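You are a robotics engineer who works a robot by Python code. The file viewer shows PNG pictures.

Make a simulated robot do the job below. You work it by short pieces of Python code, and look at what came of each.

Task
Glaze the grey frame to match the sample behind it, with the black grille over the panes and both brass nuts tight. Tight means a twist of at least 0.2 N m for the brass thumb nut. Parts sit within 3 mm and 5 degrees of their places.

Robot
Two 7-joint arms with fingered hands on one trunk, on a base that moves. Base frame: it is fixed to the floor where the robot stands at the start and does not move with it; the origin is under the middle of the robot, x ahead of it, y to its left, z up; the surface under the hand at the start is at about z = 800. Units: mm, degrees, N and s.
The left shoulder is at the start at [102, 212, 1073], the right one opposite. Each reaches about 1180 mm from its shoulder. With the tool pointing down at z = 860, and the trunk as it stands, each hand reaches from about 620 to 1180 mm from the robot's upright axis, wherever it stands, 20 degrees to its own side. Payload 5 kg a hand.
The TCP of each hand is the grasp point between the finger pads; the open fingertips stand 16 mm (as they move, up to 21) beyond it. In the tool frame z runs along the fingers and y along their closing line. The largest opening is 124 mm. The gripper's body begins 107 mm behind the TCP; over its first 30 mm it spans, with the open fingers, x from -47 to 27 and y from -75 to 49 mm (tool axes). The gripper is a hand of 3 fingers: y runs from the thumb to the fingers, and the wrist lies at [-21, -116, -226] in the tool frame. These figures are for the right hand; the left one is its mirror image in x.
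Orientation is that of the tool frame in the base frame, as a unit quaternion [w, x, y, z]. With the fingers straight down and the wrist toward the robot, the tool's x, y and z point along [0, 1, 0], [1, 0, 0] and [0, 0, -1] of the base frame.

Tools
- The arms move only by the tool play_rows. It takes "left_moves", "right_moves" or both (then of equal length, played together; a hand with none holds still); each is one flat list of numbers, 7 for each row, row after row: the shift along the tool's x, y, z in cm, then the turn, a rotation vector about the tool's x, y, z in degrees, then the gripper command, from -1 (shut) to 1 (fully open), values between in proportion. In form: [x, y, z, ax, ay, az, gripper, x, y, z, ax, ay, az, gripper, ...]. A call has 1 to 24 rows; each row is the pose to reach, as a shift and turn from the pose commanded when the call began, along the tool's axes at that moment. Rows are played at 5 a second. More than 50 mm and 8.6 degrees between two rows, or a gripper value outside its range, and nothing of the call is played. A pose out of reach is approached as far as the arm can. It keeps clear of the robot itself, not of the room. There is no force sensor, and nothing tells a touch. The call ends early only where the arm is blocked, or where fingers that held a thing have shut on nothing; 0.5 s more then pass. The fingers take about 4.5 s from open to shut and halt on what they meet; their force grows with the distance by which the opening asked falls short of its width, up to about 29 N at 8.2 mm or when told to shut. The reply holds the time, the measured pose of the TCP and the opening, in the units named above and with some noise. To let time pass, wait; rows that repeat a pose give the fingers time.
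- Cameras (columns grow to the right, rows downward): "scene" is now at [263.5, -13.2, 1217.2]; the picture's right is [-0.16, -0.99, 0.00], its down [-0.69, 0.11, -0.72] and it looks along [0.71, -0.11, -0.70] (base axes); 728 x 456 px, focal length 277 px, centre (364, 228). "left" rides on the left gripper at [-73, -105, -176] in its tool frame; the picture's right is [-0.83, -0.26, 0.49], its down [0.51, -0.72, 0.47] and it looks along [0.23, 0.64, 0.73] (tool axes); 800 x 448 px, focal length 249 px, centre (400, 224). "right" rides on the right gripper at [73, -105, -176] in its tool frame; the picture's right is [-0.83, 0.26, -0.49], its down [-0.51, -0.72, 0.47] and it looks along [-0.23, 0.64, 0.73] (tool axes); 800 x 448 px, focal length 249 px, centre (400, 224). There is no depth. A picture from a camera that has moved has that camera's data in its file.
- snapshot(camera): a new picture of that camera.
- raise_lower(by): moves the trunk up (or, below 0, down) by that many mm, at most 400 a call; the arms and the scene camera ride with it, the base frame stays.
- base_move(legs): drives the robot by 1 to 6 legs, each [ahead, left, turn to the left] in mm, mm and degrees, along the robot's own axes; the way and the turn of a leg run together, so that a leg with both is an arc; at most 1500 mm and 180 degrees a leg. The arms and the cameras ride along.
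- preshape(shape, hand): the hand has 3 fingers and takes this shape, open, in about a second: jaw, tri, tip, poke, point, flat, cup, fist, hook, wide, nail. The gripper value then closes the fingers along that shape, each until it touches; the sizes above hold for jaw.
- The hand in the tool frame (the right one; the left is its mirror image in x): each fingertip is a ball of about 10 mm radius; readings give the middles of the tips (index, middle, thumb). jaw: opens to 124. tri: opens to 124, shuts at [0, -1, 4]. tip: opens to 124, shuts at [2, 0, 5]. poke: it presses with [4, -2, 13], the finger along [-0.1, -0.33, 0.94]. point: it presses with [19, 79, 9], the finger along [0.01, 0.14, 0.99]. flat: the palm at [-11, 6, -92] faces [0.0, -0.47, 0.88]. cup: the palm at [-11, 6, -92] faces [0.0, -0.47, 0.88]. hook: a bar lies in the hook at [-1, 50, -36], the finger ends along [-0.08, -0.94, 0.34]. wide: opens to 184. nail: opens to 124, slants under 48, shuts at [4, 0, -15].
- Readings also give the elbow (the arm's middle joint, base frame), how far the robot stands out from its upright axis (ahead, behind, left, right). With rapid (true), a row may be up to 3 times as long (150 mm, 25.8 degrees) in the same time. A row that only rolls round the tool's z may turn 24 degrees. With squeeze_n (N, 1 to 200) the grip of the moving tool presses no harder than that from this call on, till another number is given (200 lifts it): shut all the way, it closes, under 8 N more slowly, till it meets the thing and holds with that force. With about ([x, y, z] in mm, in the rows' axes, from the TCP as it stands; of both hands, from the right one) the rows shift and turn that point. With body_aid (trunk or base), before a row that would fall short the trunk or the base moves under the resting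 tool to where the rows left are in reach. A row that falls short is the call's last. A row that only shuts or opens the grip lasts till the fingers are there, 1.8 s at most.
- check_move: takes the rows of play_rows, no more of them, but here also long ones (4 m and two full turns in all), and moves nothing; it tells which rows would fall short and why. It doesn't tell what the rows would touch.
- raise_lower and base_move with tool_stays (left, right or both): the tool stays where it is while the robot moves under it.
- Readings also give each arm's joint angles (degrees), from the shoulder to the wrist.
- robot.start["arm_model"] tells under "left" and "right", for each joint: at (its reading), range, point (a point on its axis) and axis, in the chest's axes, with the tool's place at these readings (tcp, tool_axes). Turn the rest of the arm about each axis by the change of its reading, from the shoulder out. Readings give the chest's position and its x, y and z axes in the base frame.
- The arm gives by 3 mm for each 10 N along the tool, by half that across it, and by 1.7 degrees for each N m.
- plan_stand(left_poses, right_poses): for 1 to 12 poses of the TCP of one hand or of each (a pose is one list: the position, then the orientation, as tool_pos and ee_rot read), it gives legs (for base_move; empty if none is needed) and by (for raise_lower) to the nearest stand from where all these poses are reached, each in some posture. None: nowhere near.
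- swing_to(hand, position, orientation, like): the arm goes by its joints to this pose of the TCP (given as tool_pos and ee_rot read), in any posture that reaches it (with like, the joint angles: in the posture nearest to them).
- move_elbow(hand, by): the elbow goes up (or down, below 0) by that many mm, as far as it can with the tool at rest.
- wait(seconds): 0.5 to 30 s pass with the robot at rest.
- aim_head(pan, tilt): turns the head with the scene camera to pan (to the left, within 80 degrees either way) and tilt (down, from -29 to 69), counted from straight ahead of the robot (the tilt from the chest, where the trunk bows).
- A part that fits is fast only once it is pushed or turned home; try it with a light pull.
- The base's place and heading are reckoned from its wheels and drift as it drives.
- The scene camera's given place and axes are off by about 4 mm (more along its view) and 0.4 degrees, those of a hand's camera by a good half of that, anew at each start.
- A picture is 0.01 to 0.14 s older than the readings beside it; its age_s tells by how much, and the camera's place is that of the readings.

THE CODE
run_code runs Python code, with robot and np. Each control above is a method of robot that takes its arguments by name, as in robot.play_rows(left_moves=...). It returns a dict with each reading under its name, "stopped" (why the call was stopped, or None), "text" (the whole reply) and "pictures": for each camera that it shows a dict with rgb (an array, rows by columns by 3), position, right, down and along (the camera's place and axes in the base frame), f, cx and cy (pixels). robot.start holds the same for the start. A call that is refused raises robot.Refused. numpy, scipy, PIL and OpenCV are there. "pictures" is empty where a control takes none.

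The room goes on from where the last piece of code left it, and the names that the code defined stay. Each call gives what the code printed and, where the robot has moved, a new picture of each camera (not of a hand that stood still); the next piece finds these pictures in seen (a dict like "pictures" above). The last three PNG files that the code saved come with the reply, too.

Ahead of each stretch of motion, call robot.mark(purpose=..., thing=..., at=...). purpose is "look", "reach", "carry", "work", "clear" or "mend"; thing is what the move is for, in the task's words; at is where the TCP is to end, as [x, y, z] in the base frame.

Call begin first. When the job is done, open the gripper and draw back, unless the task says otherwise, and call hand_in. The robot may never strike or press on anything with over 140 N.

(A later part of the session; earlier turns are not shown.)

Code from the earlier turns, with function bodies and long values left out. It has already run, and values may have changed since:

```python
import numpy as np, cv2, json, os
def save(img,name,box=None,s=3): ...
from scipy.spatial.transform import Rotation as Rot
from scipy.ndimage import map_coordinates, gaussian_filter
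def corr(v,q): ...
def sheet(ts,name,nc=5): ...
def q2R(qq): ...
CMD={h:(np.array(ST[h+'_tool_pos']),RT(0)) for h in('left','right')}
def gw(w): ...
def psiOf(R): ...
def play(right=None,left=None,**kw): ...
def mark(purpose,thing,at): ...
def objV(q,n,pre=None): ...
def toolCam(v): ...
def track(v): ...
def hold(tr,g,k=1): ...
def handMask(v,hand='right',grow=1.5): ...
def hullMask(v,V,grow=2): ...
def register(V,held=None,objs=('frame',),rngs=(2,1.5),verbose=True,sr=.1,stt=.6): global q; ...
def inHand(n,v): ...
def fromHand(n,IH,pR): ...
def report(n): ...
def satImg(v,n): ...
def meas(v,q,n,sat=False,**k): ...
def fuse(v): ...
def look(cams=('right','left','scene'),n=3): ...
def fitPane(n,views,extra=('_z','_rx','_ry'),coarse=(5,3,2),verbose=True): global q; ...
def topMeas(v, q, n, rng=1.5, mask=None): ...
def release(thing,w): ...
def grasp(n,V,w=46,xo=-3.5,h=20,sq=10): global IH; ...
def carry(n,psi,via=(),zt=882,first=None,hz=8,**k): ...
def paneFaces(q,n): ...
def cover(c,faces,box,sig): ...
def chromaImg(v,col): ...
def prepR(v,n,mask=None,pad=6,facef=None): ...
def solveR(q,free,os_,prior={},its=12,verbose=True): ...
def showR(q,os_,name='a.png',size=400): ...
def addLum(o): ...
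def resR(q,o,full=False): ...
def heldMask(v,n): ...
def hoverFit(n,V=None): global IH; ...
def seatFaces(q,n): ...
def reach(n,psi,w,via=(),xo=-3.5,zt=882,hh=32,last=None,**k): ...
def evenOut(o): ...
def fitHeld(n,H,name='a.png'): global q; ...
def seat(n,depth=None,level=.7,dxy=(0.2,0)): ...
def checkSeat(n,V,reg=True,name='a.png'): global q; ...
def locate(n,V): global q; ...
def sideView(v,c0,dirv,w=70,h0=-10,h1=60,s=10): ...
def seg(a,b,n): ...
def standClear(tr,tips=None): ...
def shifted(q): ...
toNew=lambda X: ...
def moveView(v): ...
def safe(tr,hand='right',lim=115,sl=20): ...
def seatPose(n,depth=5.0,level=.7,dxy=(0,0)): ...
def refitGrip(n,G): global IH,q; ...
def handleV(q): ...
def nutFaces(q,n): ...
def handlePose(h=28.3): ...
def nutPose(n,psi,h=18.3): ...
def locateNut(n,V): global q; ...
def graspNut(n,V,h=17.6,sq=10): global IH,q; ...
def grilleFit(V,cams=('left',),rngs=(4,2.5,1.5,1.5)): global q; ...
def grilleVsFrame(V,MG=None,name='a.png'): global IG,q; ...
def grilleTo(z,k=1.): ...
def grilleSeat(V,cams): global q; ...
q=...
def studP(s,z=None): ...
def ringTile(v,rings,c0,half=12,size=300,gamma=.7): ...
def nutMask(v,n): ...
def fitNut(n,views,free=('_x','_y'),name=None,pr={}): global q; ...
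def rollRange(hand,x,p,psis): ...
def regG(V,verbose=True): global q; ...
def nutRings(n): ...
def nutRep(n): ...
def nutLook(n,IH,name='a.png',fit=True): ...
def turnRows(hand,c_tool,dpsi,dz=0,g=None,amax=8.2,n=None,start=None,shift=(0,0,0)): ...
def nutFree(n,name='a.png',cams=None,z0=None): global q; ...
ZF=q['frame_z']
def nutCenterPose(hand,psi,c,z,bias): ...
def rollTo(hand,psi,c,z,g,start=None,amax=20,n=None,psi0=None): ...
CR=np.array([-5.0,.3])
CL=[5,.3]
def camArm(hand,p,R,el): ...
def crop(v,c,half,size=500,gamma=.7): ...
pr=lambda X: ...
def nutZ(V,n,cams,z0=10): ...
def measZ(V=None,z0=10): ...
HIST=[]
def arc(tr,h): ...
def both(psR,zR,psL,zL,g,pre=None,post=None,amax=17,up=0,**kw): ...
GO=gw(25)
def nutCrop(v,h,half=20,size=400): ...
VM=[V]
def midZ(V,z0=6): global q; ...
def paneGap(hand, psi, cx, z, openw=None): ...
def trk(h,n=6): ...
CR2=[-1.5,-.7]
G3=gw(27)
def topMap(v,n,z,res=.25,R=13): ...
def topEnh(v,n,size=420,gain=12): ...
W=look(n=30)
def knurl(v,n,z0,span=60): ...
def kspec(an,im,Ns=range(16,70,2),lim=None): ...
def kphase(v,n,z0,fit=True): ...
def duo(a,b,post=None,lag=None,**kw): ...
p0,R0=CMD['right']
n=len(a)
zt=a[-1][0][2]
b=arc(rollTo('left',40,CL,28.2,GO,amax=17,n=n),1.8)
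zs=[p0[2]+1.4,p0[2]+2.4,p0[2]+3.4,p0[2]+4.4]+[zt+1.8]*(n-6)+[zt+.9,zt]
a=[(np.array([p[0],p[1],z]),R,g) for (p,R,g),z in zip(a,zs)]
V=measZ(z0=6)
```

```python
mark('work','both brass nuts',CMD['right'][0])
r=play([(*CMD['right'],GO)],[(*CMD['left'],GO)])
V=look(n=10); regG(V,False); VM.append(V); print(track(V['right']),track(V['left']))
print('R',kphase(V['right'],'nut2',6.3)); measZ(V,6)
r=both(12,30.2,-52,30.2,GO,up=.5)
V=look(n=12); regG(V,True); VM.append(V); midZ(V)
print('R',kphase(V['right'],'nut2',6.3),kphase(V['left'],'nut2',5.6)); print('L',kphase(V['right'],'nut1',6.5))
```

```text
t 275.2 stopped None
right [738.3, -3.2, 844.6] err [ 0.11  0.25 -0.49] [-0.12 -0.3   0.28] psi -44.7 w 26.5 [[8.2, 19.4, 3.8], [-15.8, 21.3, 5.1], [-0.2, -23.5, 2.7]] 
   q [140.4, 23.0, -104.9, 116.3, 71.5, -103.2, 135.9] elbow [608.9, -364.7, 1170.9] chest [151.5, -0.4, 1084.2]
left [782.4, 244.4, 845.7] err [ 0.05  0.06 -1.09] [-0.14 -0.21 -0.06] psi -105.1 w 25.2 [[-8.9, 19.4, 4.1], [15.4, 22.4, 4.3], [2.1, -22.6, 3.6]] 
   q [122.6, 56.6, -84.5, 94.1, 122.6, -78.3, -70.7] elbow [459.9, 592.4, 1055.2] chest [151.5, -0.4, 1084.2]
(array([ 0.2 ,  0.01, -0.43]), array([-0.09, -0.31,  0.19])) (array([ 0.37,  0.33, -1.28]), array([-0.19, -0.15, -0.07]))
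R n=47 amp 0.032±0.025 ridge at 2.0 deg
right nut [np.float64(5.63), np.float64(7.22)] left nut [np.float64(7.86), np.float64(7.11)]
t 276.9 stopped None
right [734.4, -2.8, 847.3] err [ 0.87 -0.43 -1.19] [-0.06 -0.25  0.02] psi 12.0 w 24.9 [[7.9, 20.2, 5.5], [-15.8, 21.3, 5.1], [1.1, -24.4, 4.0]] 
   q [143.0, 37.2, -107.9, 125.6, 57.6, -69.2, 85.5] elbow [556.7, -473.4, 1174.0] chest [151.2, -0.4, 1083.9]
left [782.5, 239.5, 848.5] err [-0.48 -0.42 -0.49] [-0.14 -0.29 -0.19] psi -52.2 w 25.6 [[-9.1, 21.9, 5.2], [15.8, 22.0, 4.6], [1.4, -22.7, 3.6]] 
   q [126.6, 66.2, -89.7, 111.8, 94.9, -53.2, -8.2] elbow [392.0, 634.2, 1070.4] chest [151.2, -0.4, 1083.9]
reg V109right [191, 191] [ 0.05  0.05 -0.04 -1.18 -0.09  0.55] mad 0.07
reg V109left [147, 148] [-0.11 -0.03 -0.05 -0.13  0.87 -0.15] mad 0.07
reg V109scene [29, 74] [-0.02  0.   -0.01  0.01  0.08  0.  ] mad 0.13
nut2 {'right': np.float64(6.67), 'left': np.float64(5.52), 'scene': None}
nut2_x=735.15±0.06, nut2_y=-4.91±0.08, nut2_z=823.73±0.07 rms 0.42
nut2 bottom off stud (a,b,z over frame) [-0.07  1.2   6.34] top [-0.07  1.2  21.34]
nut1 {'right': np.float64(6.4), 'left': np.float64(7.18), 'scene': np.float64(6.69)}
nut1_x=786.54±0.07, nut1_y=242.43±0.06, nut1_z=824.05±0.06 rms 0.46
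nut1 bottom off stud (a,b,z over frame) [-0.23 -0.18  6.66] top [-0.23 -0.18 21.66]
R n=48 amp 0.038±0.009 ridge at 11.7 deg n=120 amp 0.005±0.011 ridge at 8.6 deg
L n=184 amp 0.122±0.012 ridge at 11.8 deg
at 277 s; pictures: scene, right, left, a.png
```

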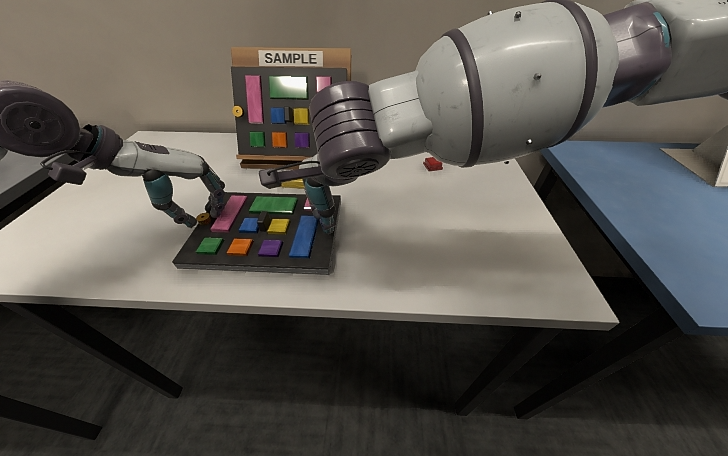

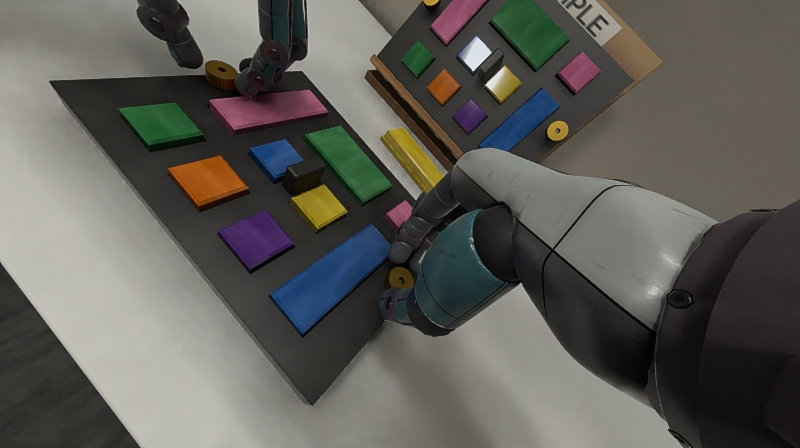

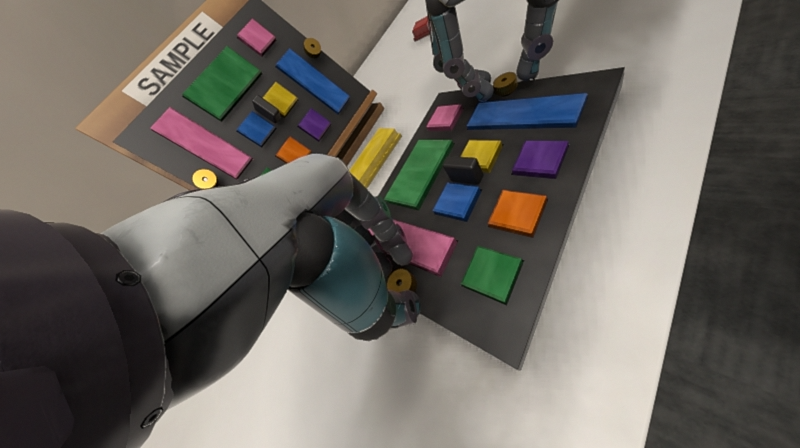

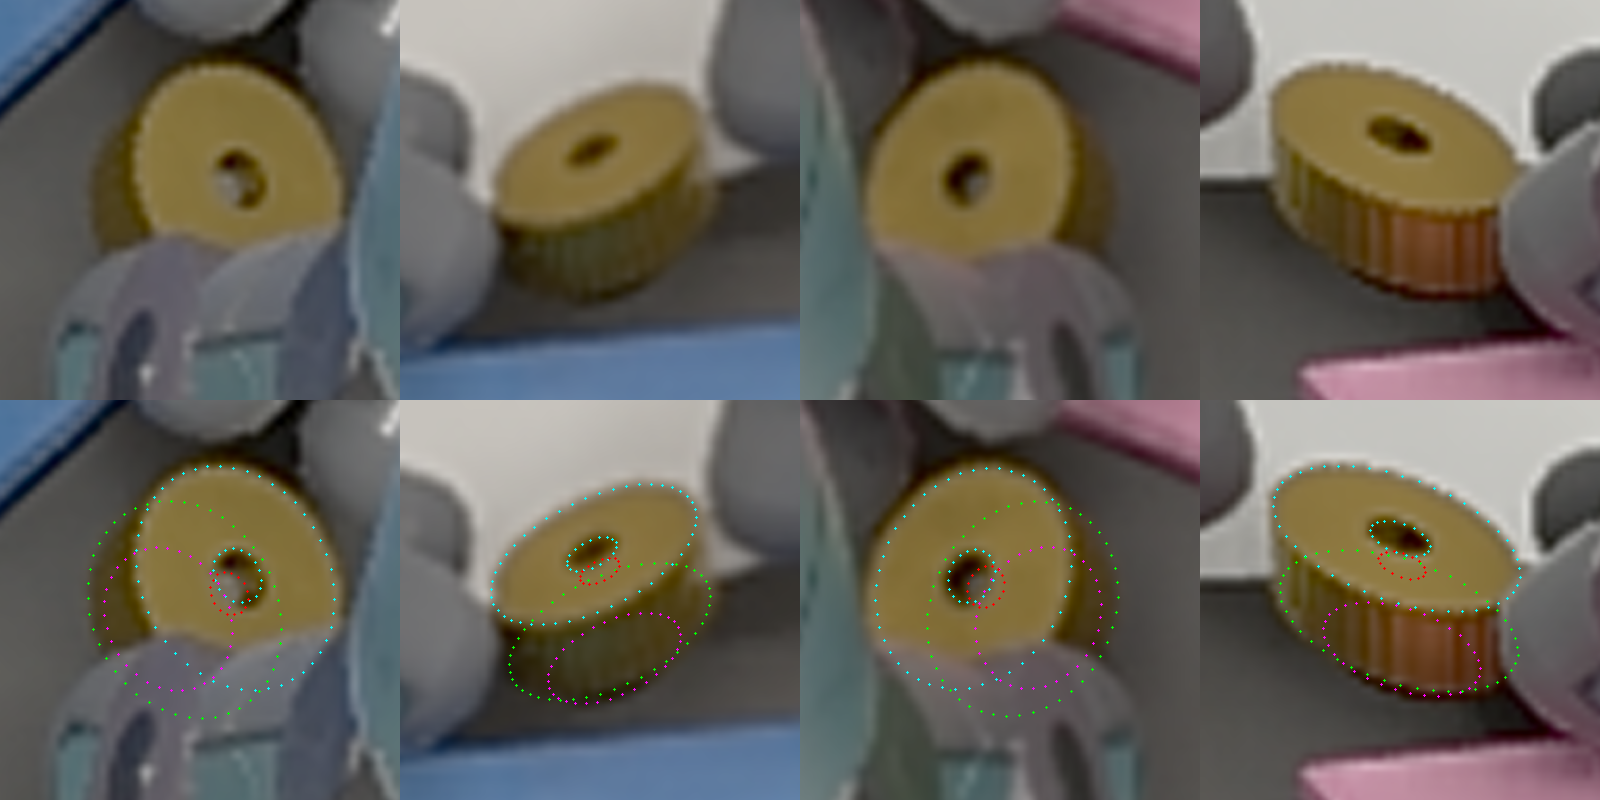

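```python
CL2=[2,-.7]; CR2=[-2,-.7]
p0,R0=CMD['left']; b=rollTo('left',16,CL2,24.6,G3,amax=13)
zt=b[-1][0][2]
b=[(np.array([p[0],p[1],np.interp(psiOf(R),[-45,5],[p0[2],zt])]),R,g) for p,R,g in b]
print([(round(psiOf(R)),round(p[2]-ZF-1.4,1),round(paneGap('left',psiOf(R),2.5,p[2]-ZF-1.4,27),1)) for p,R,g in b])
mark('reach','left brass nut',b[-1][0])
r=play(left=hold(b,-1),squeeze_n=200)
V=look(n=10); regG(V,False); VM.append(V); print(track(V['left']))
try: print('L',kphase(V['right'],'nut1',6.5))
except Exception as e: print(e)
save((255*(V['right']['rgbf']/255)**.6).astype(np.uint8),'b.png',(160,20,290,120),8)
save((255*(V['left']['rgbf']/255)**.6).astype(np.uint8),'a.png',(350,230,450,330),8)
```

```text
[(-48, np.float64(30.2), np.float64(1.3)), (-36, np.float64(29.2), np.float64(1.1)), (-24, np.float64(27.8), np.float64(2.1)), (-12, np.float64(26.5), np.float64(4.3)), (0, np.float64(25.2), np.float64(5.8)), (12, np.float64(24.6), np.float64(1.8)), (16, np.float64(24.6), np.float64(0.8))]
t 280.1 stopped None
left [787.0, 241.4, 842.4] err [-1.33  0.37 -0.99] [-0.21 -0.27  0.1 ] psi 16.1 w 12.4 [[-9.3, 15.0, 5.6], [15.6, 11.9, 3.9], [-0.3, -20.1, 2.3]] 
   q [128.9, 60.0, -93.1, 123.1, 53.2, -81.8, 82.5] elbow [437.9, 607.1, 1078.8] chest [151.6, 0.2, 1082.5]
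(array([-1.23,  0.46, -1.09]), array([-0.26, -0.33,  0.1 ]))
L n=79 amp 0.087±0.007 ridge at 9.2 deg
at 280 s; pictures: scene, left, b.png, a.png
```

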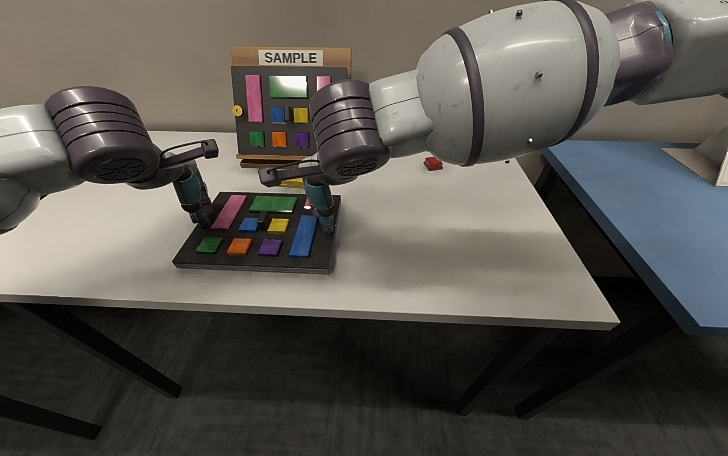

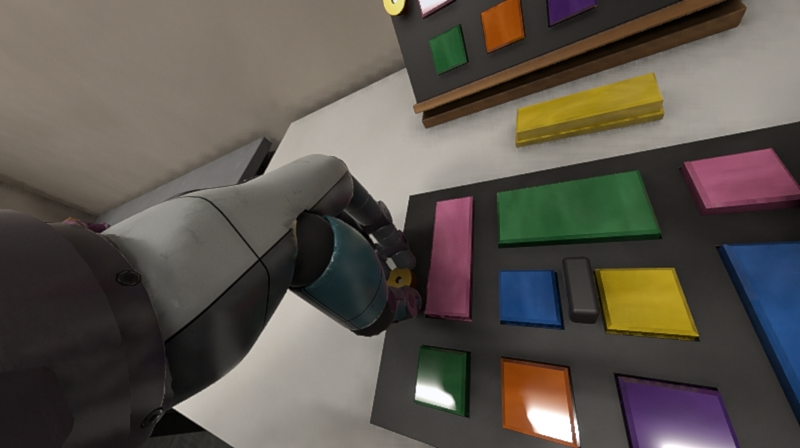

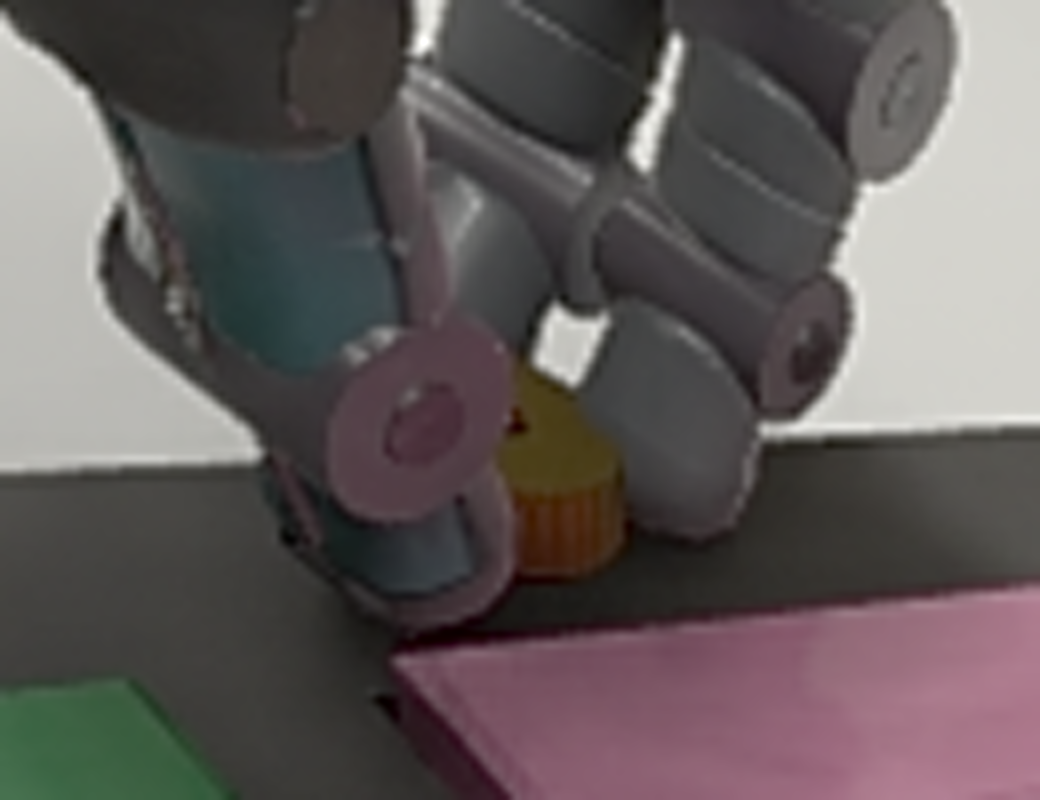

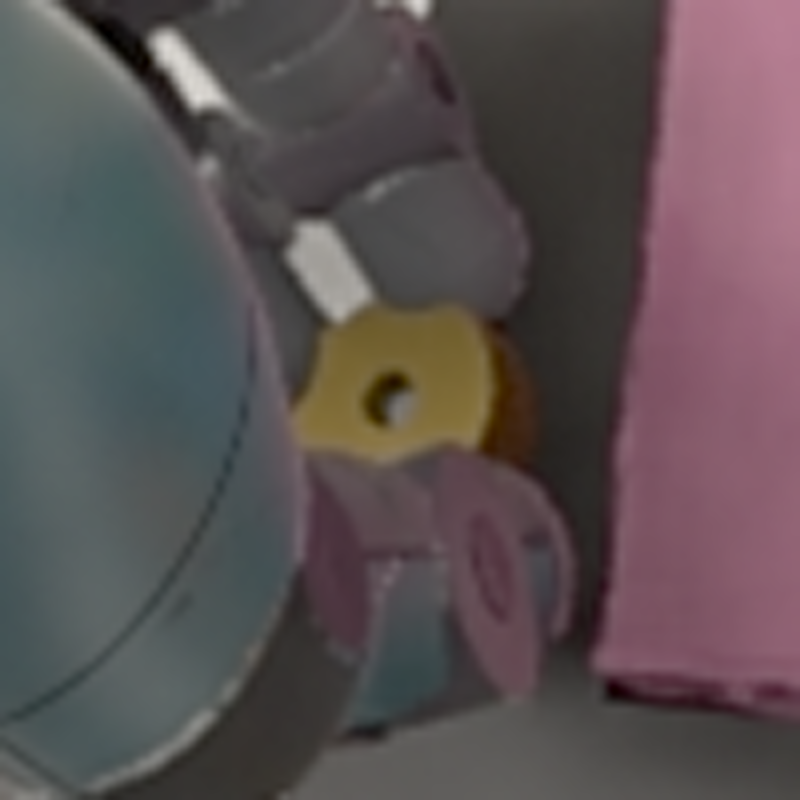

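```python
b=rollTo('left',-24,CL2,24.0,-1,amax=7)
mark('work','left brass nut',b[-1][0])
r=play(left=b)
V=look(n=10); regG(V,True); VM.append(V); print(track(V['left']))
print('L',kphase(V['right'],'nut1',6.5))
save((255*(V['right']['rgbf']/255)**.6).astype(np.uint8),'b.png',(160,20,290,120),8)
save((255*(V['left']['rgbf']/255)**.6).astype(np.uint8),'a.png',(350,230,450,330),8)
```

```text
t 282.1 stopped None
left [785.9, 241.3, 841.1] err [-1.03  0.65 -1.69] [-0.13 -0.22  0.01] psi -24.0 w 11.4 [[-7.9, 14.8, 4.4], [15.9, 10.6, 3.7], [-0.8, -19.3, 3.0]] 
   q [128.4, 66.4, -92.8, 118.8, 69.8, -56.5, 34.8] elbow [392.7, 636.3, 1077.8] chest [151.5, -0.1, 1084.6]
reg V111right [175, 190] [ 0.    0.04  0.02 -1.29 -0.28  0.79] mad 0.08
reg V111left [181, 175] [ 0.29 -0.24  0.02  0.65  1.7  -0.42] mad 0.12
reg V111scene [25, 73] [-0.01  0.   -0.01  0.01  0.06  0.  ] mad 0.12
(array([-0.78,  0.54, -1.72]), array([-0.16, -0.19, -0.03]))
L n=152 amp 0.141±0.016 ridge at 0.3 deg
at 282 s; pictures: scene, left, b.png, a.png
```

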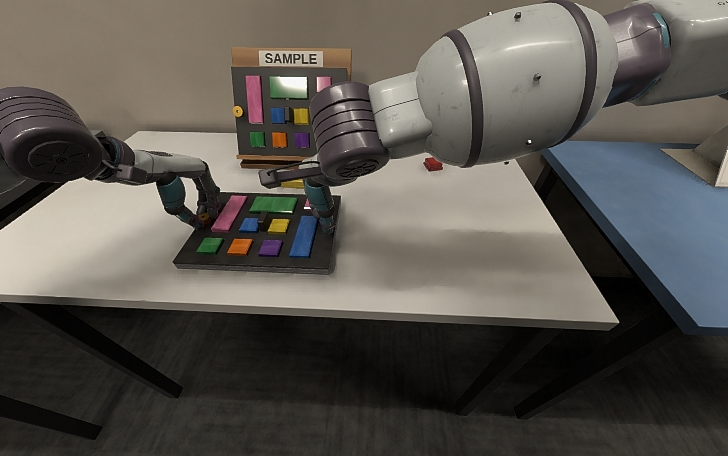

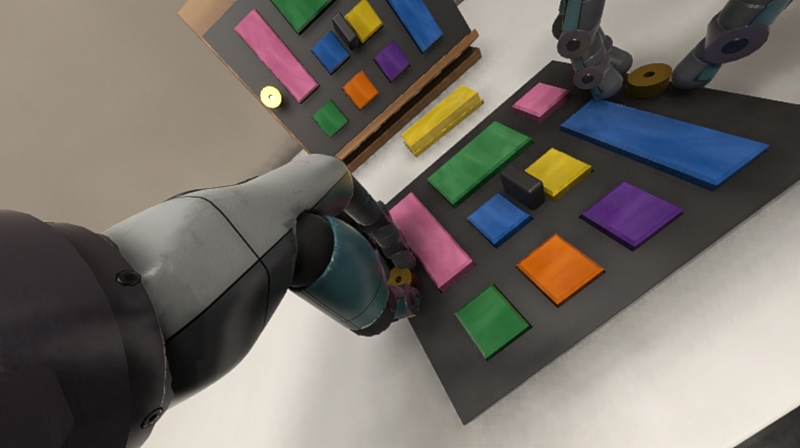

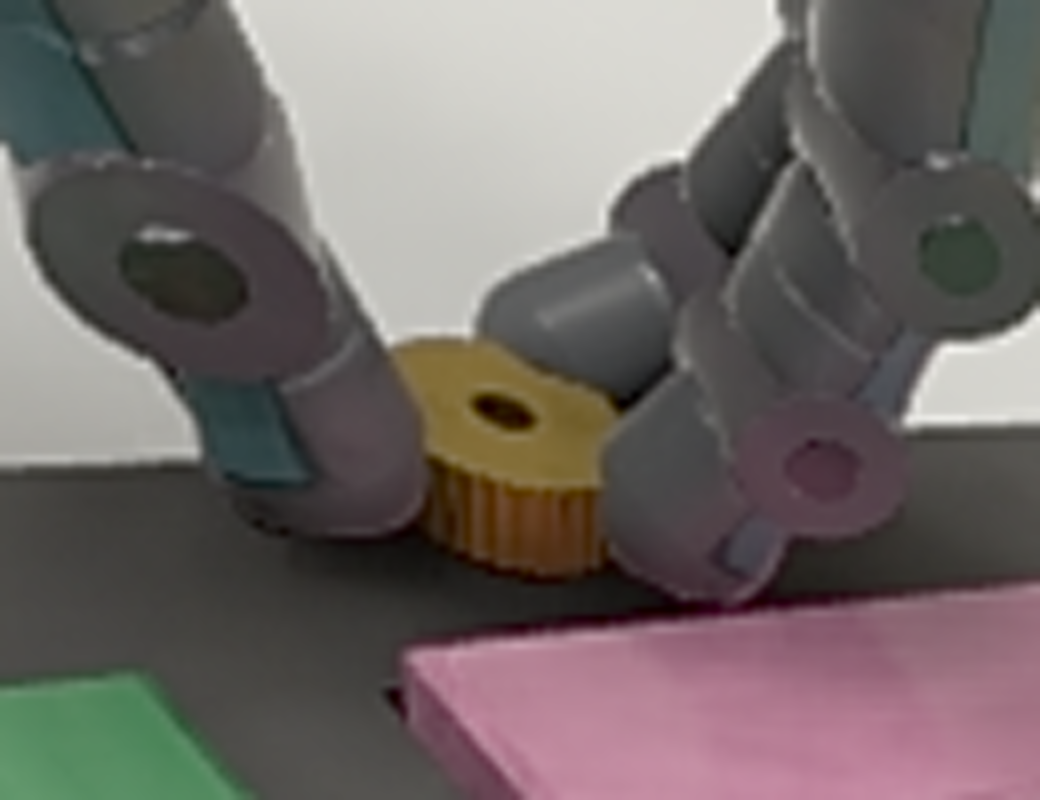

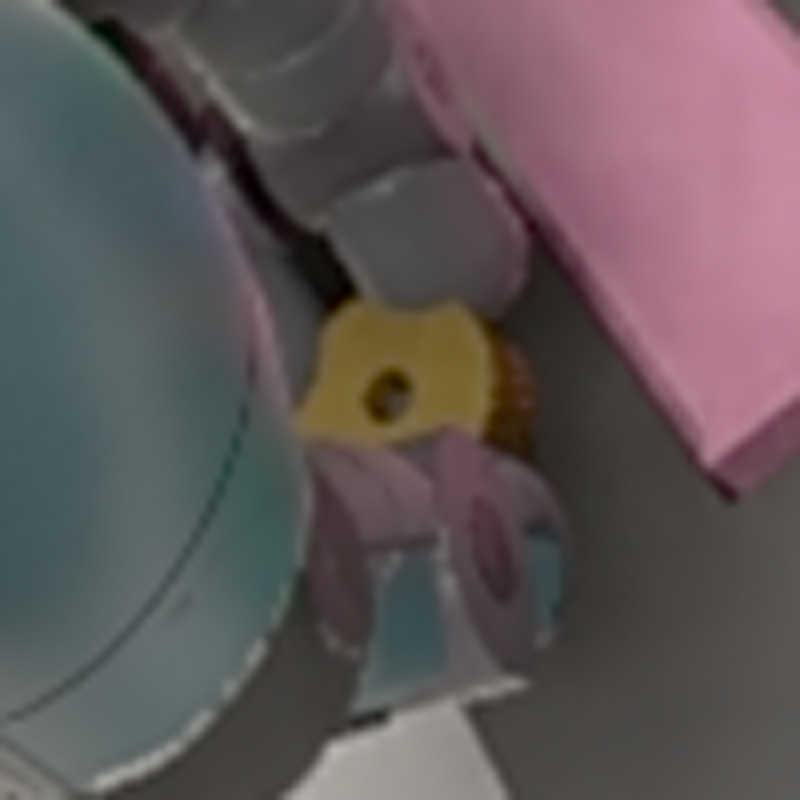

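```python
mark('work','left brass nut',CMD['left'][0])
r=play(left=[(*CMD['left'],G3)])
V=look(n=10); regG(V,False); VM.append(V); print(track(V['left'])); print('L',kphase(V['right'],'nut1',6.5),nutZ(V,'nut1',('right',),6.5)); print('R',kphase(V['left'],'nut2',5.6),kphase(V['right'],'nut2',6.3)); VL0=V
b=rollTo('left',16,CL2,24.0,G3,amax=13)
r=play(left=hold(b,-1))
V=look(n=10); regG(V,False); VM.append(V); print(track(V['left'])); print('L',kphase(V['right'],'nut1',6.5))
r=play(left=rollTo('left',-18,CL2,24.0,-1,amax=7))
V=look(n=10); regG(V,False); VM.append(V); print(track(V['left'])); print('L',kphase(V['right'],'nut1',6.5))
r=play(left=rollTo('left',-24,CL2,24.0,-1,amax=7,n=1))
V=look(n=10); regG(V,False); VM.append(V); print(track(V['left'])); print('L',kphase(V['right'],'nut1',6.5))
sheet([ringTile(W_['right'],[],studP(1,14),half=24,size=480,gamma=.55) for W_ in VM[-6:]],'a.png',3)
```

```text
t 283.4 stopped None
left [786.4, 241.3, 840.7] err [-0.53  0.65 -2.09] [-0.19 -0.12  0.01] psi -24.0 w 28.4 [[-9.2, 24.4, 5.4], [15.8, 24.2, 5.2], [-0.1, -23.9, 3.5]] 
   q [128.4, 66.3, -92.8, 118.8, 69.8, -56.5, 34.7] elbow [389.5, 635.4, 1076.2] chest [151.7, -0.1, 1084.6]
(array([-0.29,  0.54, -2.14]), array([-0.21, -0.13, -0.05]))
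L n=193 amp 0.189±0.025 ridge at 9.8 deg [np.float64(6.35)]
R n=293 amp 0.007±0.006 ridge at 6.2 deg n=42 amp 0.050±0.013 ridge at 11.4 deg
t 286.3 stopped None
left [788.7, 241.4, 841.9] err [ 0.37  0.37 -0.89] [-0.12 -0.34  0.1 ] psi 16.1 w 14.3 [[-9.0, 13.4, 5.1], [16.3, 11.6, 4.8], [-0.1, -21.5, 3.4]] 
   q [129.1, 59.8, -93.6, 123.1, 53.0, -81.8, 82.8] elbow [439.1, 607.1, 1081.2] chest [151.9, -0.1, 1083.4]
(array([ 0.44,  0.29, -1.15]), array([-0.1 , -0.42,  0.07]))
L n=68 amp 0.123±0.008 ridge at 7.5 deg
t 288.1 stopped None
left [786.3, 240.6, 840.6] err [-0.85 -0.04 -2.19] [-0.3  -0.36  0.02] psi -18.0 w 12.2 [[-6.9, 14.3, 5.1], [14.8, 12.6, 4.0], [-1.4, -20.6, 4.0]] 
   q [127.8, 65.9, -92.4, 120.1, 65.1, -59.3, 43.4] elbow [395.2, 635.3, 1075.3] chest [151.2, 0.1, 1086.2]
(array([-0.92, -0.13, -2.13]), array([-0.32, -0.34,  0.07]))
L n=141 amp 0.168±0.012 ridge at 10.6 deg
t 288.8 stopped None
left [786.0, 240.6, 840.5] err [-0.93 -0.05 -2.29] [-0.36 -0.5  -0.08] psi -24.1 w 12.8 [[-6.9, 14.3, 5.1], [14.8, 12.6, 4.0], [-1.4, -20.6, 4.0]] 
   q [129.1, 66.5, -93.7, 118.9, 69.6, -55.7, 35.0] elbow [390.2, 636.1, 1079.6] chest [151.8, 0.2, 1085.7]
(array([-0.84, -0.15, -2.33]), array([-0.38, -0.46, -0.04]))
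L n=150 amp 0.281±0.014 ridge at 3.5 deg
at 289 s; pictures: scene, a.png
```

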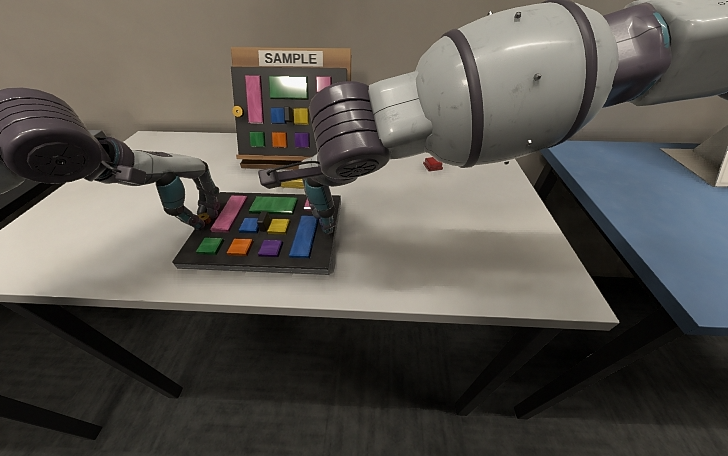

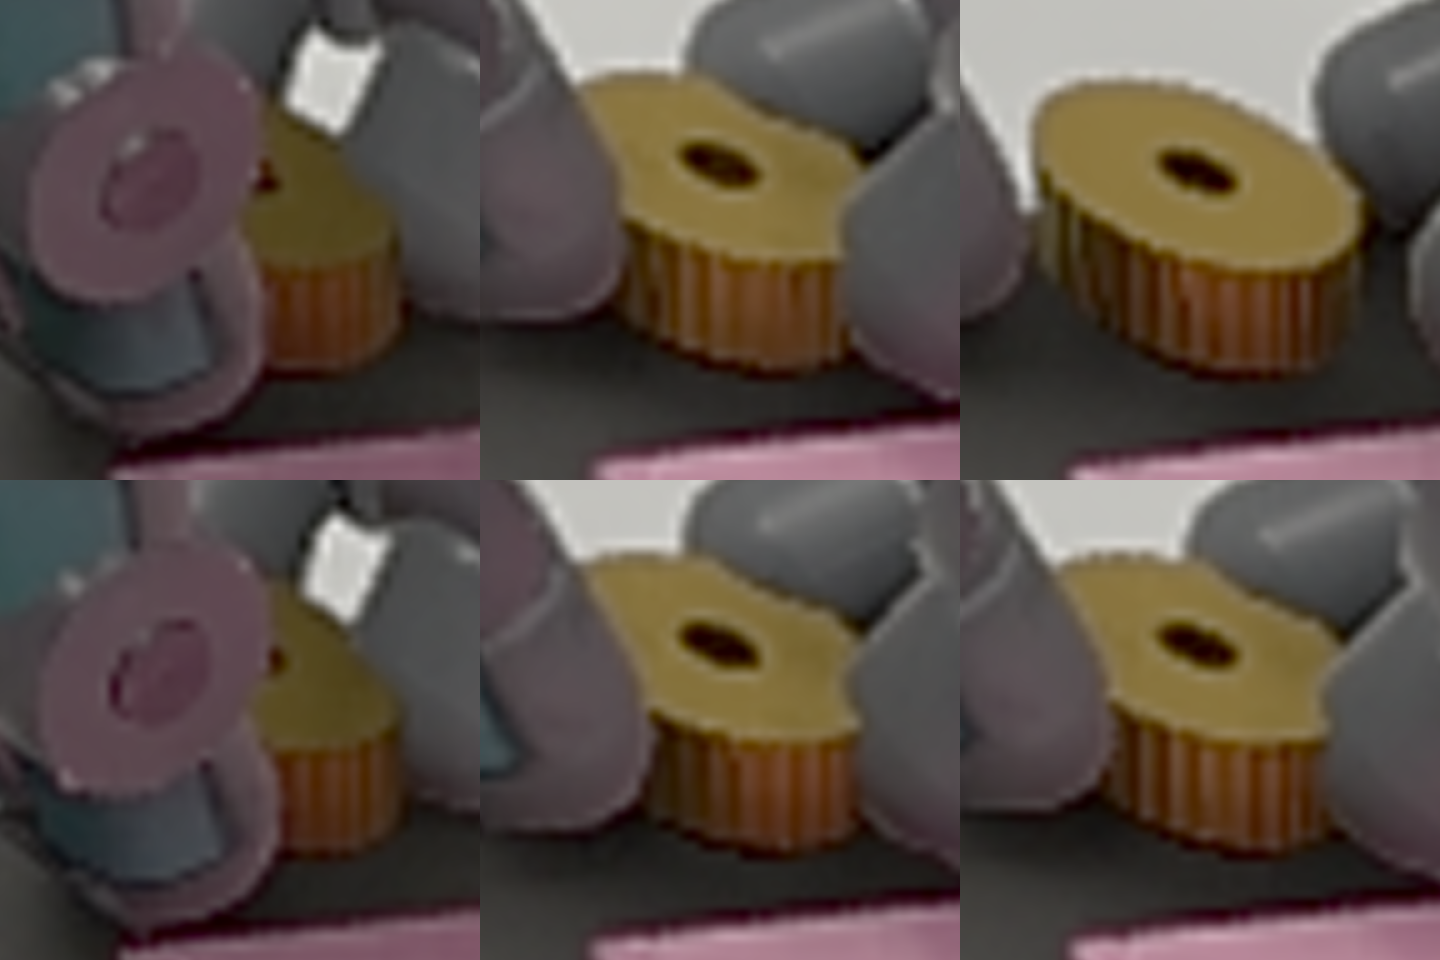

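```python
def lk(h,n_,cam,z):
    V=look(n=10); regG(V,False); VM.append(V); t=track(V[h]); print('   ',t[0],t[1],kphase(V[cam],n_,z)); return V
mark('work','left brass nut',CMD['left'][0])
b=rollTo('left',16,CL2,24.3,G3,amax=13)
b2=rollTo('left',-18,CL2,24.3,-1,amax=7,start=b[-1])
r=play(left=[(*CMD['left'],G3)]+hold(b,-1)); V=lk('left','nut1','right',6.5)
r=play(left=b2); V=lk('left','nut1','right',6.5)
r=play(left=rollTo('left',-24,CL2,24.3,-1,amax=7,n=1)); V=lk('left','nut1','right',6.5)
sheet([ringTile(W_['right'],[],studP(1,14),half=24,size=480,gamma=.55) for W_ in VM[-6:]],'a.png',3)
```

```text
t 293.0 stopped None
left [788.4, 241.4, 840.9] err [ 0.07  0.37 -2.19] [ 0.05 -0.32  0.35] psi 16.4 w 14.8 [[-9.0, 14.0, 5.5], [14.8, 12.6, 4.0], [-0.9, -22.2, 2.8]] 
   q [129.2, 59.8, -93.8, 123.0, 53.0, -81.8, 82.9] elbow [434.9, 607.8, 1081.9] chest [151.8, 0.6, 1085.8]
    [ 0.13  0.34 -1.73] [-0.   -0.38  0.27] n=70 amp 0.129±0.007 ridge at 6.1 deg
t 294.9 stopped None
left [787.2, 239.8, 840.9] err [ 0.05 -0.84 -2.19] [-0.12 -0.23  0.34] psi -17.7 w 12.7 [[-11.0, 12.5, 5.1], [14.8, 12.6, 4.0], [-3.4, -19.9, 2.4]] 
   q [128.2, 65.9, -93.0, 120.1, 65.0, -59.2, 43.8] elbow [395.5, 633.7, 1080.0] chest [150.9, 1.2, 1086.8]
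    [ 0.11 -0.67 -2.07] [-0.2  -0.23  0.27] n=124 amp 0.129±0.024 ridge at 8.5 deg
t 295.4 stopped None
left [786.8, 239.9, 840.8] err [-0.13 -0.75 -2.29] [-0.23 -0.28 -0.18] psi -24.2 w 12.2 [[-11.0, 12.5, 5.1], [15.9, 11.3, 4.2], [-4.0, -18.6, 3.0]] 
   q [127.9, 66.4, -92.6, 118.9, 69.4, -56.2, 34.9] elbow [391.0, 636.1, 1076.8] chest [150.7, 1.4, 1086.8]
    [ 0.   -0.74 -2.51] [-0.26 -0.31 -0.08] n=116 amp 0.093±0.021 ridge at 8.4 deg
at 295 s; pictures: scene, a.png
```

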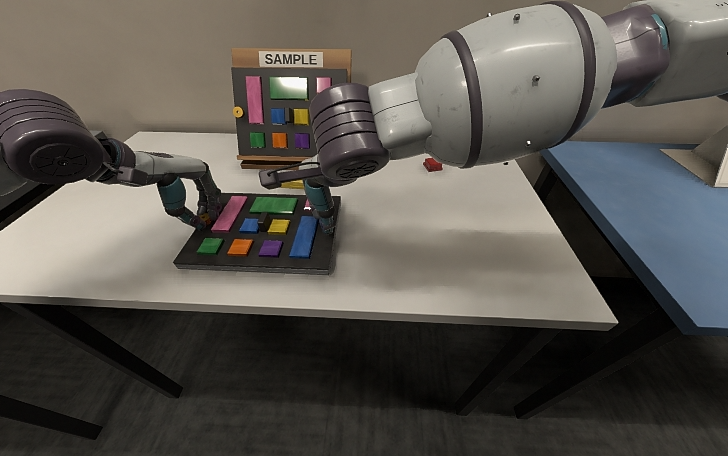

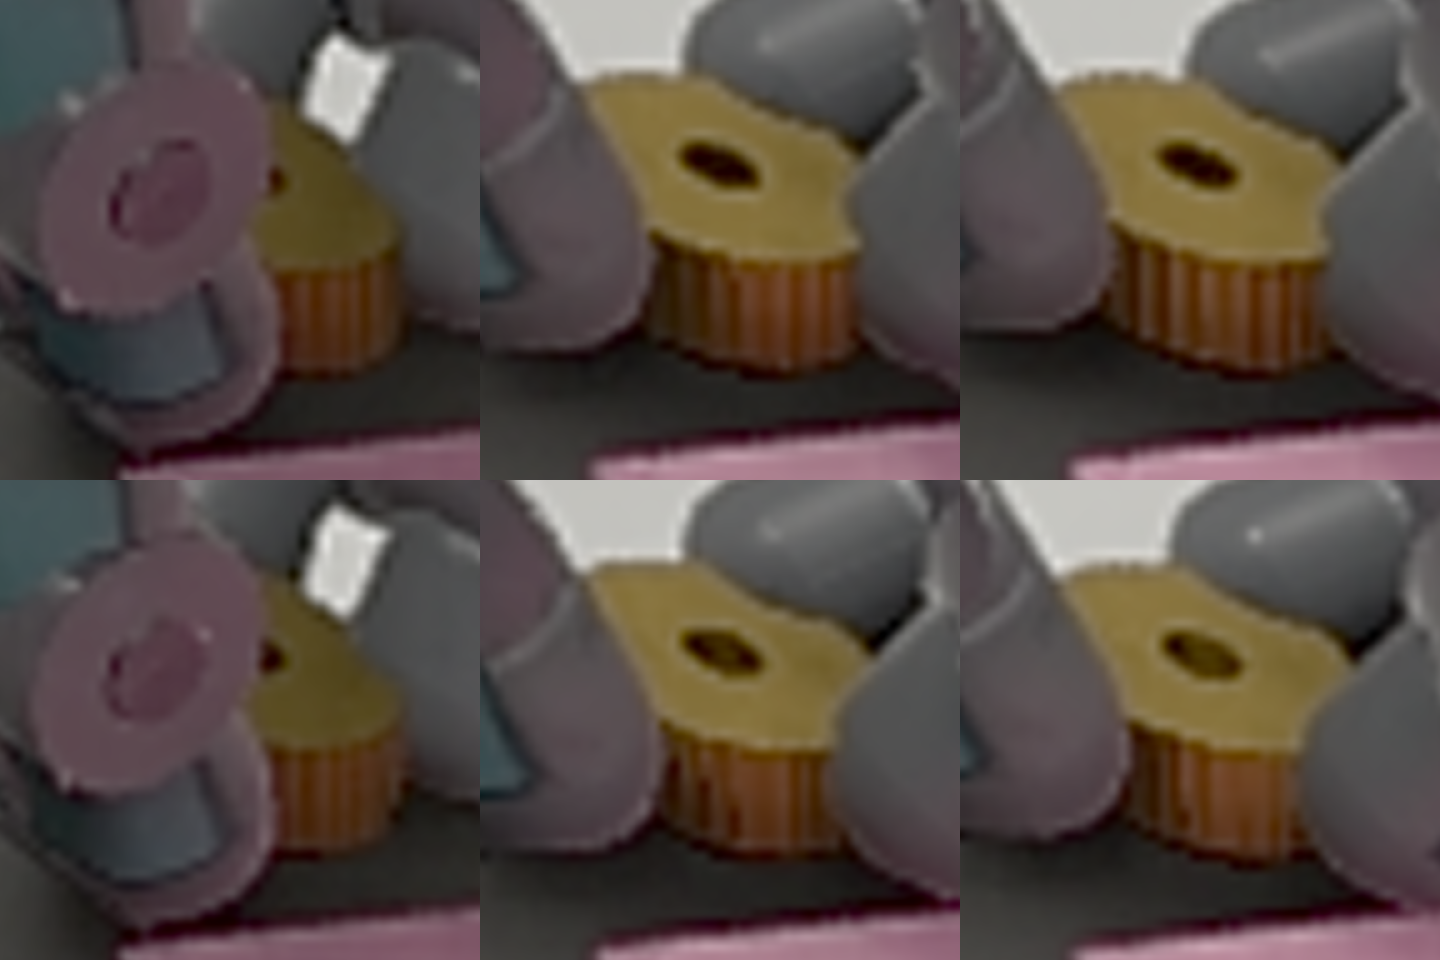

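```python
for i,W_ in enumerate(VM):
    st=W_['left']['st']; print(i,st['time_s'],'L',round(psiOf(q2R(st['left_ee_rot'])),2),st['left_joint angles'],st['left_fingertips'],'R',round(psiOf(q2R(st['right_ee_rot'])),2))
sheet([crop(VM[i]['left'],(400,280),45,450,.6) for i in (-8,-7,-6,-5,-4,-3,-2,-1)],'a.png',4)
```

```text
0 252.3 L -52.08 [126.1, 66.1, -88.9, 111.8, 94.6, -53.6, -8.1] [[-8.2, 22.7, 5.1], [16.2, 22.3, 5.6], [-0.2, -23.0, 3.4]] R 12.02
1 255.1 L -52.08 [126.0, 66.1, -88.9, 111.7, 94.6, -53.5, -8.2] [[-9.3, 20.5, 4.4], [16.2, 22.3, 5.6], [-0.2, -23.0, 3.4]] R 1.94
2 257.1 L -52.08 [125.9, 66.1, -89.0, 111.7, 94.6, -53.3, -8.3] [[-7.7, 22.2, 5.0], [16.2, 22.3, 5.6], [-0.2, -23.0, 3.4]] R -42.97
3 258.6 L -52.08 [125.9, 66.1, -89.0, 111.7, 94.6, -53.3, -8.3] [[-8.8, 22.1, 4.8], [16.2, 22.3, 5.6], [-0.2, -23.0, 3.4]] R -43.23
4 262.3 L 39.95 [125.9, 53.4, -89.0, 120.4, 53.6, -100.4, 103.4] [[-9.3, 13.9, 5.4], [15.5, 13.7, 4.7], [2.7, -20.5, 3.7]] R -1.3
5 264.8 L -105.4 [121.3, 56.3, -82.8, 93.9, 122.3, -79.1, -70.8] [[-9.5, 14.5, 4.9], [15.9, 14.7, 5.0], [1.6, -20.3, 3.2]] R -43.08
6 266.3 L -105.06 [121.4, 56.4, -82.9, 93.9, 122.0, -79.1, -70.3] [[-9.2, 20.2, 5.2], [15.2, 20.1, 6.3], [2.0, -22.9, 3.2]] R -43.08
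7 275.2 L -105.06 [122.6, 56.6, -84.5, 94.1, 122.6, -78.3, -70.7] [[-8.9, 19.4, 4.1], [15.4, 22.4, 4.3], [2.1, -22.6, 3.6]] R -44.72
8 276.9 L -52.19 [126.6, 66.2, -89.7, 111.8, 94.9, -53.2, -8.2] [[-9.1, 21.9, 5.2], [15.8, 22.0, 4.6], [1.4, -22.7, 3.6]] R 12.02
9 280.1 L 16.1 [128.9, 60.0, -93.1, 123.1, 53.2, -81.8, 82.5] [[-9.3, 15.0, 5.6], [15.6, 11.9, 3.9], [-0.3, -20.1, 2.3]] R 11.93
10 282.1 L -23.99 [128.4, 66.4, -92.8, 118.8, 69.8, -56.5, 34.8] [[-7.9, 14.8, 4.4], [15.9, 10.6, 3.7], [-0.8, -19.3, 3.0]] R 12.02
11 283.4 L -23.99 [128.4, 66.3, -92.8, 118.8, 69.8, -56.5, 34.7] [[-9.2, 24.4, 5.4], [15.8, 24.2, 5.2], [-0.1, -23.9, 3.5]] R 12.02
12 286.3 L 16.1 [129.1, 59.8, -93.6, 123.1, 53.0, -81.8, 82.8] [[-9.0, 13.4, 5.1], [16.3, 11.6, 4.8], [-0.1, -21.5, 3.4]] R 12.02
13 288.1 L -17.98 [127.8, 65.9, -92.4, 120.1, 65.1, -59.3, 43.4] [[-6.9, 14.3, 5.1], [14.8, 12.6, 4.0], [-1.4, -20.6, 4.0]] R 11.93
14 288.8 L -24.08 [129.1, 66.5, -93.7, 118.9, 69.6, -55.7, 35.0] [[-6.9, 14.3, 5.1], [14.8, 12.6, 4.0], [-1.4, -20.6, 4.0]] R 12.02
15 293.0 L 16.35 [129.2, 59.8, -93.8, 123.0, 53.0, -81.8, 82.9] [[-9.0, 14.0, 5.5], [14.8, 12.6, 4.0], [-0.9, -22.2, 2.8]] R 11.93
16 294.9 L -17.66 [128.2, 65.9, -93.0, 120.1, 65.0, -59.2, 43.8] [[-11.0, 12.5, 5.1], [14.8, 12.6, 4.0], [-3.4, -19.9, 2.4]] R 12.02
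17 295.4 L -24.18 [127.9, 66.4, -92.6, 118.9, 69.4, -56.2, 34.9] [[-11.0, 12.5, 5.1], [15.9, 11.3, 4.2], [-4.0, -18.6, 3.0]] R 11.93
at 295 s; pictures: a.png
```

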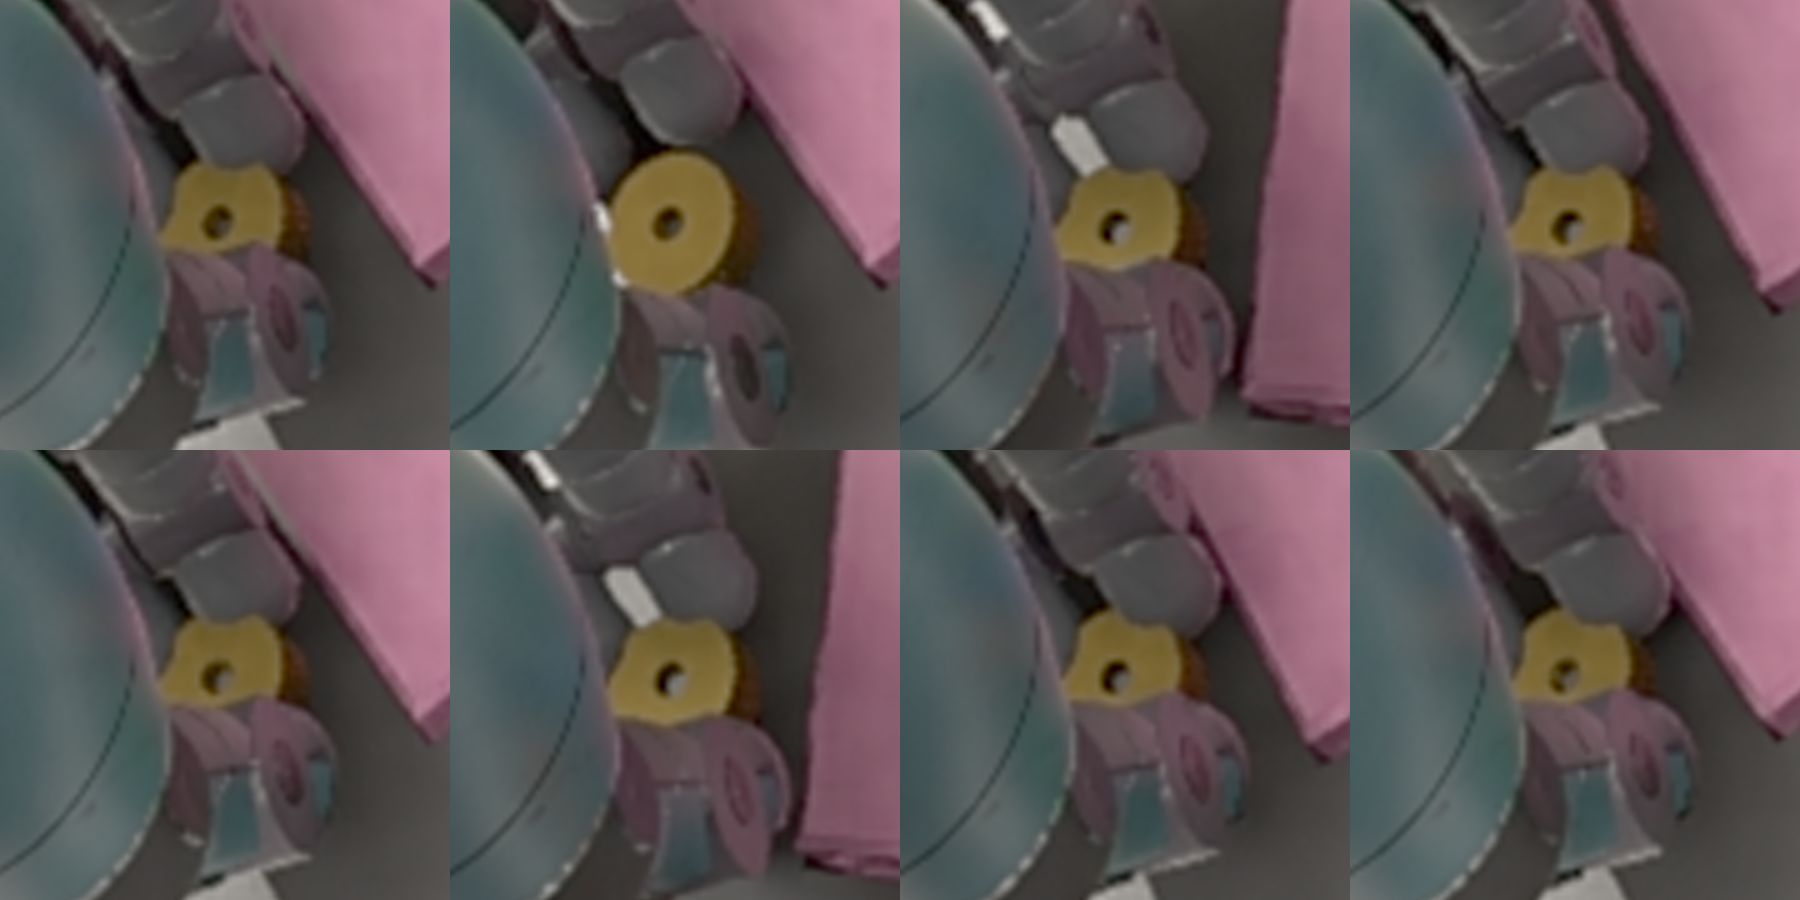

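```python
from scipy.optimize import least_squares
def relPose(v0,v1,h):
    # camera motion between two hand-camera pictures from the grille/pane plane, by dense alignment
    c=corr(v0,q); H_,W_=v0['rgbf'].shape[:2]
    g=lambda v:[cv2.GaussianBlur(np.log(v['rgbf'][...,k]+8).astype(np.float32),(0,0),1.0)-cv2.GaussianBlur(np.log(v['rgbf'][...,k]+8).astype(np.float32),(0,0),5) for k in range(3)]
    A,B=g(v0),g(v1); m=hullMask(v0,objV(q,'grille')[:4],3)&~(handMask(v0,'left',10)|handMask(v0,'right',14)|handMask(v1,'left',10)|handMask(v1,'right',14))
    m=cv2.erode(m.astype(np.uint8),np.ones((3,3),np.uint8))>0; m[:8]=m[-8:]=False; m[:,:8]=m[:,-8:]=False
    G=sum(np.hypot(*np.gradient(a)) for a in A); m&=G>.06; y,x=np.nonzero(m); M=np.c_[c['right'],c['down'],c['along']]
    d=np.c_[(x+.5-c['cx'])/c['f'],(y+.5-c['cy'])/c['f'],np.ones(len(x))]@M.T; P=c['position']+d*((ZF+10-c['position'][2])/d[:,2])[:,None]; T=toolCam(v0)[0]
    a=np.concatenate([k[y,x] for k in A])
    def f(u):
        X=((P-T-u[3:6])@Rot.from_rotvec(np.radians(u[:3])).as_matrix()+T-c['position'])@M; uv=X[:,:2]/X[:,2:]*c['f']+[c['cx'],c['cy']]-.5
        return np.concatenate([map_coordinates(k,uv.T[::-1],order=1,output=float) for k in B])-a*(1+u[6])
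    s=least_squares(f,np.zeros(7),loss='soft_l1',f_scale=.03,diff_step=None,jac=lambda u:np.stack([(f(u+e)-f(u-e))/(2*e.sum()) for e in np.diag([.05,.05,.05,.2,.2,.2,.01])],1))
    return s.x[:3].round(2),s.x[3:6].round(2)
for i,j in((10,11),(10,14),(10,17),(13,16),(9,12),(9,15)):
    t0,t1=track(VM[i]['left']),track(VM[j]['left']); print(i,j,relPose(VM[i]['left'],VM[j]['left'],'left'),'read',(t1[1]-t0[1]).round(2),(t1[0]-t0[0]).round(2))
for i,j in((3,2),(3,5),(3,6),(9,10),(9,13),(9,17)):
    t0,t1=track(VM[i]['right']),track(VM[j]['right']); print('R',i,j,relPose(VM[i]['right'],VM[j]['right'],'right'),'read',(t1[1]-t0[1]).round(2),(t1[0]-t0[0]).round(2))
```

```text
10 11 (array([-0.  ,  0.03, -0.14]), array([ 0.43, -0.02, -0.45])) read [-0.04  0.06 -0.02] [ 0.49  0.01 -0.42]
10 14 (array([-0.2 , -0.32, -0.17]), array([ 0.49, -0.56, -0.27])) read [-0.21 -0.27 -0.01] [-0.06 -0.69 -0.61]
10 17 (array([-0.15, -0.19, -0.13]), array([-0.04, -0.71, -0.26])) read [-0.1  -0.12 -0.05] [ 0.78 -1.28 -0.79]
13 16 (array([-0.01,  0.02,  0.13]), array([-0.35, -0.29,  0.07])) read [0.12 0.11 0.19] [ 1.02 -0.55  0.06]
9 12 (array([0., 0., 0.]), array([0., 0., 0.])) read [ 0.16 -0.1  -0.03] [ 1.67 -0.17 -0.06]
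9 15 (array([0., 0., 0.]), array([0., 0., 0.])) read [ 0.26 -0.05  0.17] [ 1.36 -0.12 -0.64]
R 3 2 (array([0., 0., 0.]), array([0., 0., 0.])) read [ 0.12 -0.    0.2 ] [ 0.31  2.21 -0.5 ]
R 3 5 (array([0., 0., 0.]), array([0., 0., 0.])) read [ 0.1  -0.13  0.19] [ 0.95  2.76 -1.01]
R 3 6 (array([0., 0., 0.]), array([0., 0., 0.])) read [-0.16 -0.1   0.05] [ 0.68  0.88 -0.58]
R 9 10 (array([-0.06,  0.04,  0.03]), array([-0.75,  0.25, -0.29])) read [-0.1   0.02  0.06] [-0.79  0.41 -0.01]
R 9 13 (array([-0.02,  0.02, -0.02]), array([-0.4 , -0.27, -0.16])) read [-0.03  0.02 -0.  ] [-0.41  0.33  0.08]
R 9 17 (array([-0.  , -0.  ,  0.05]), array([-0.7 ,  0.45,  0.21])) read [-0.01 -0.07  0.03] [-0.37  1.27  0.71]
at 295 s; pictures: none, as the robot has not moved
```

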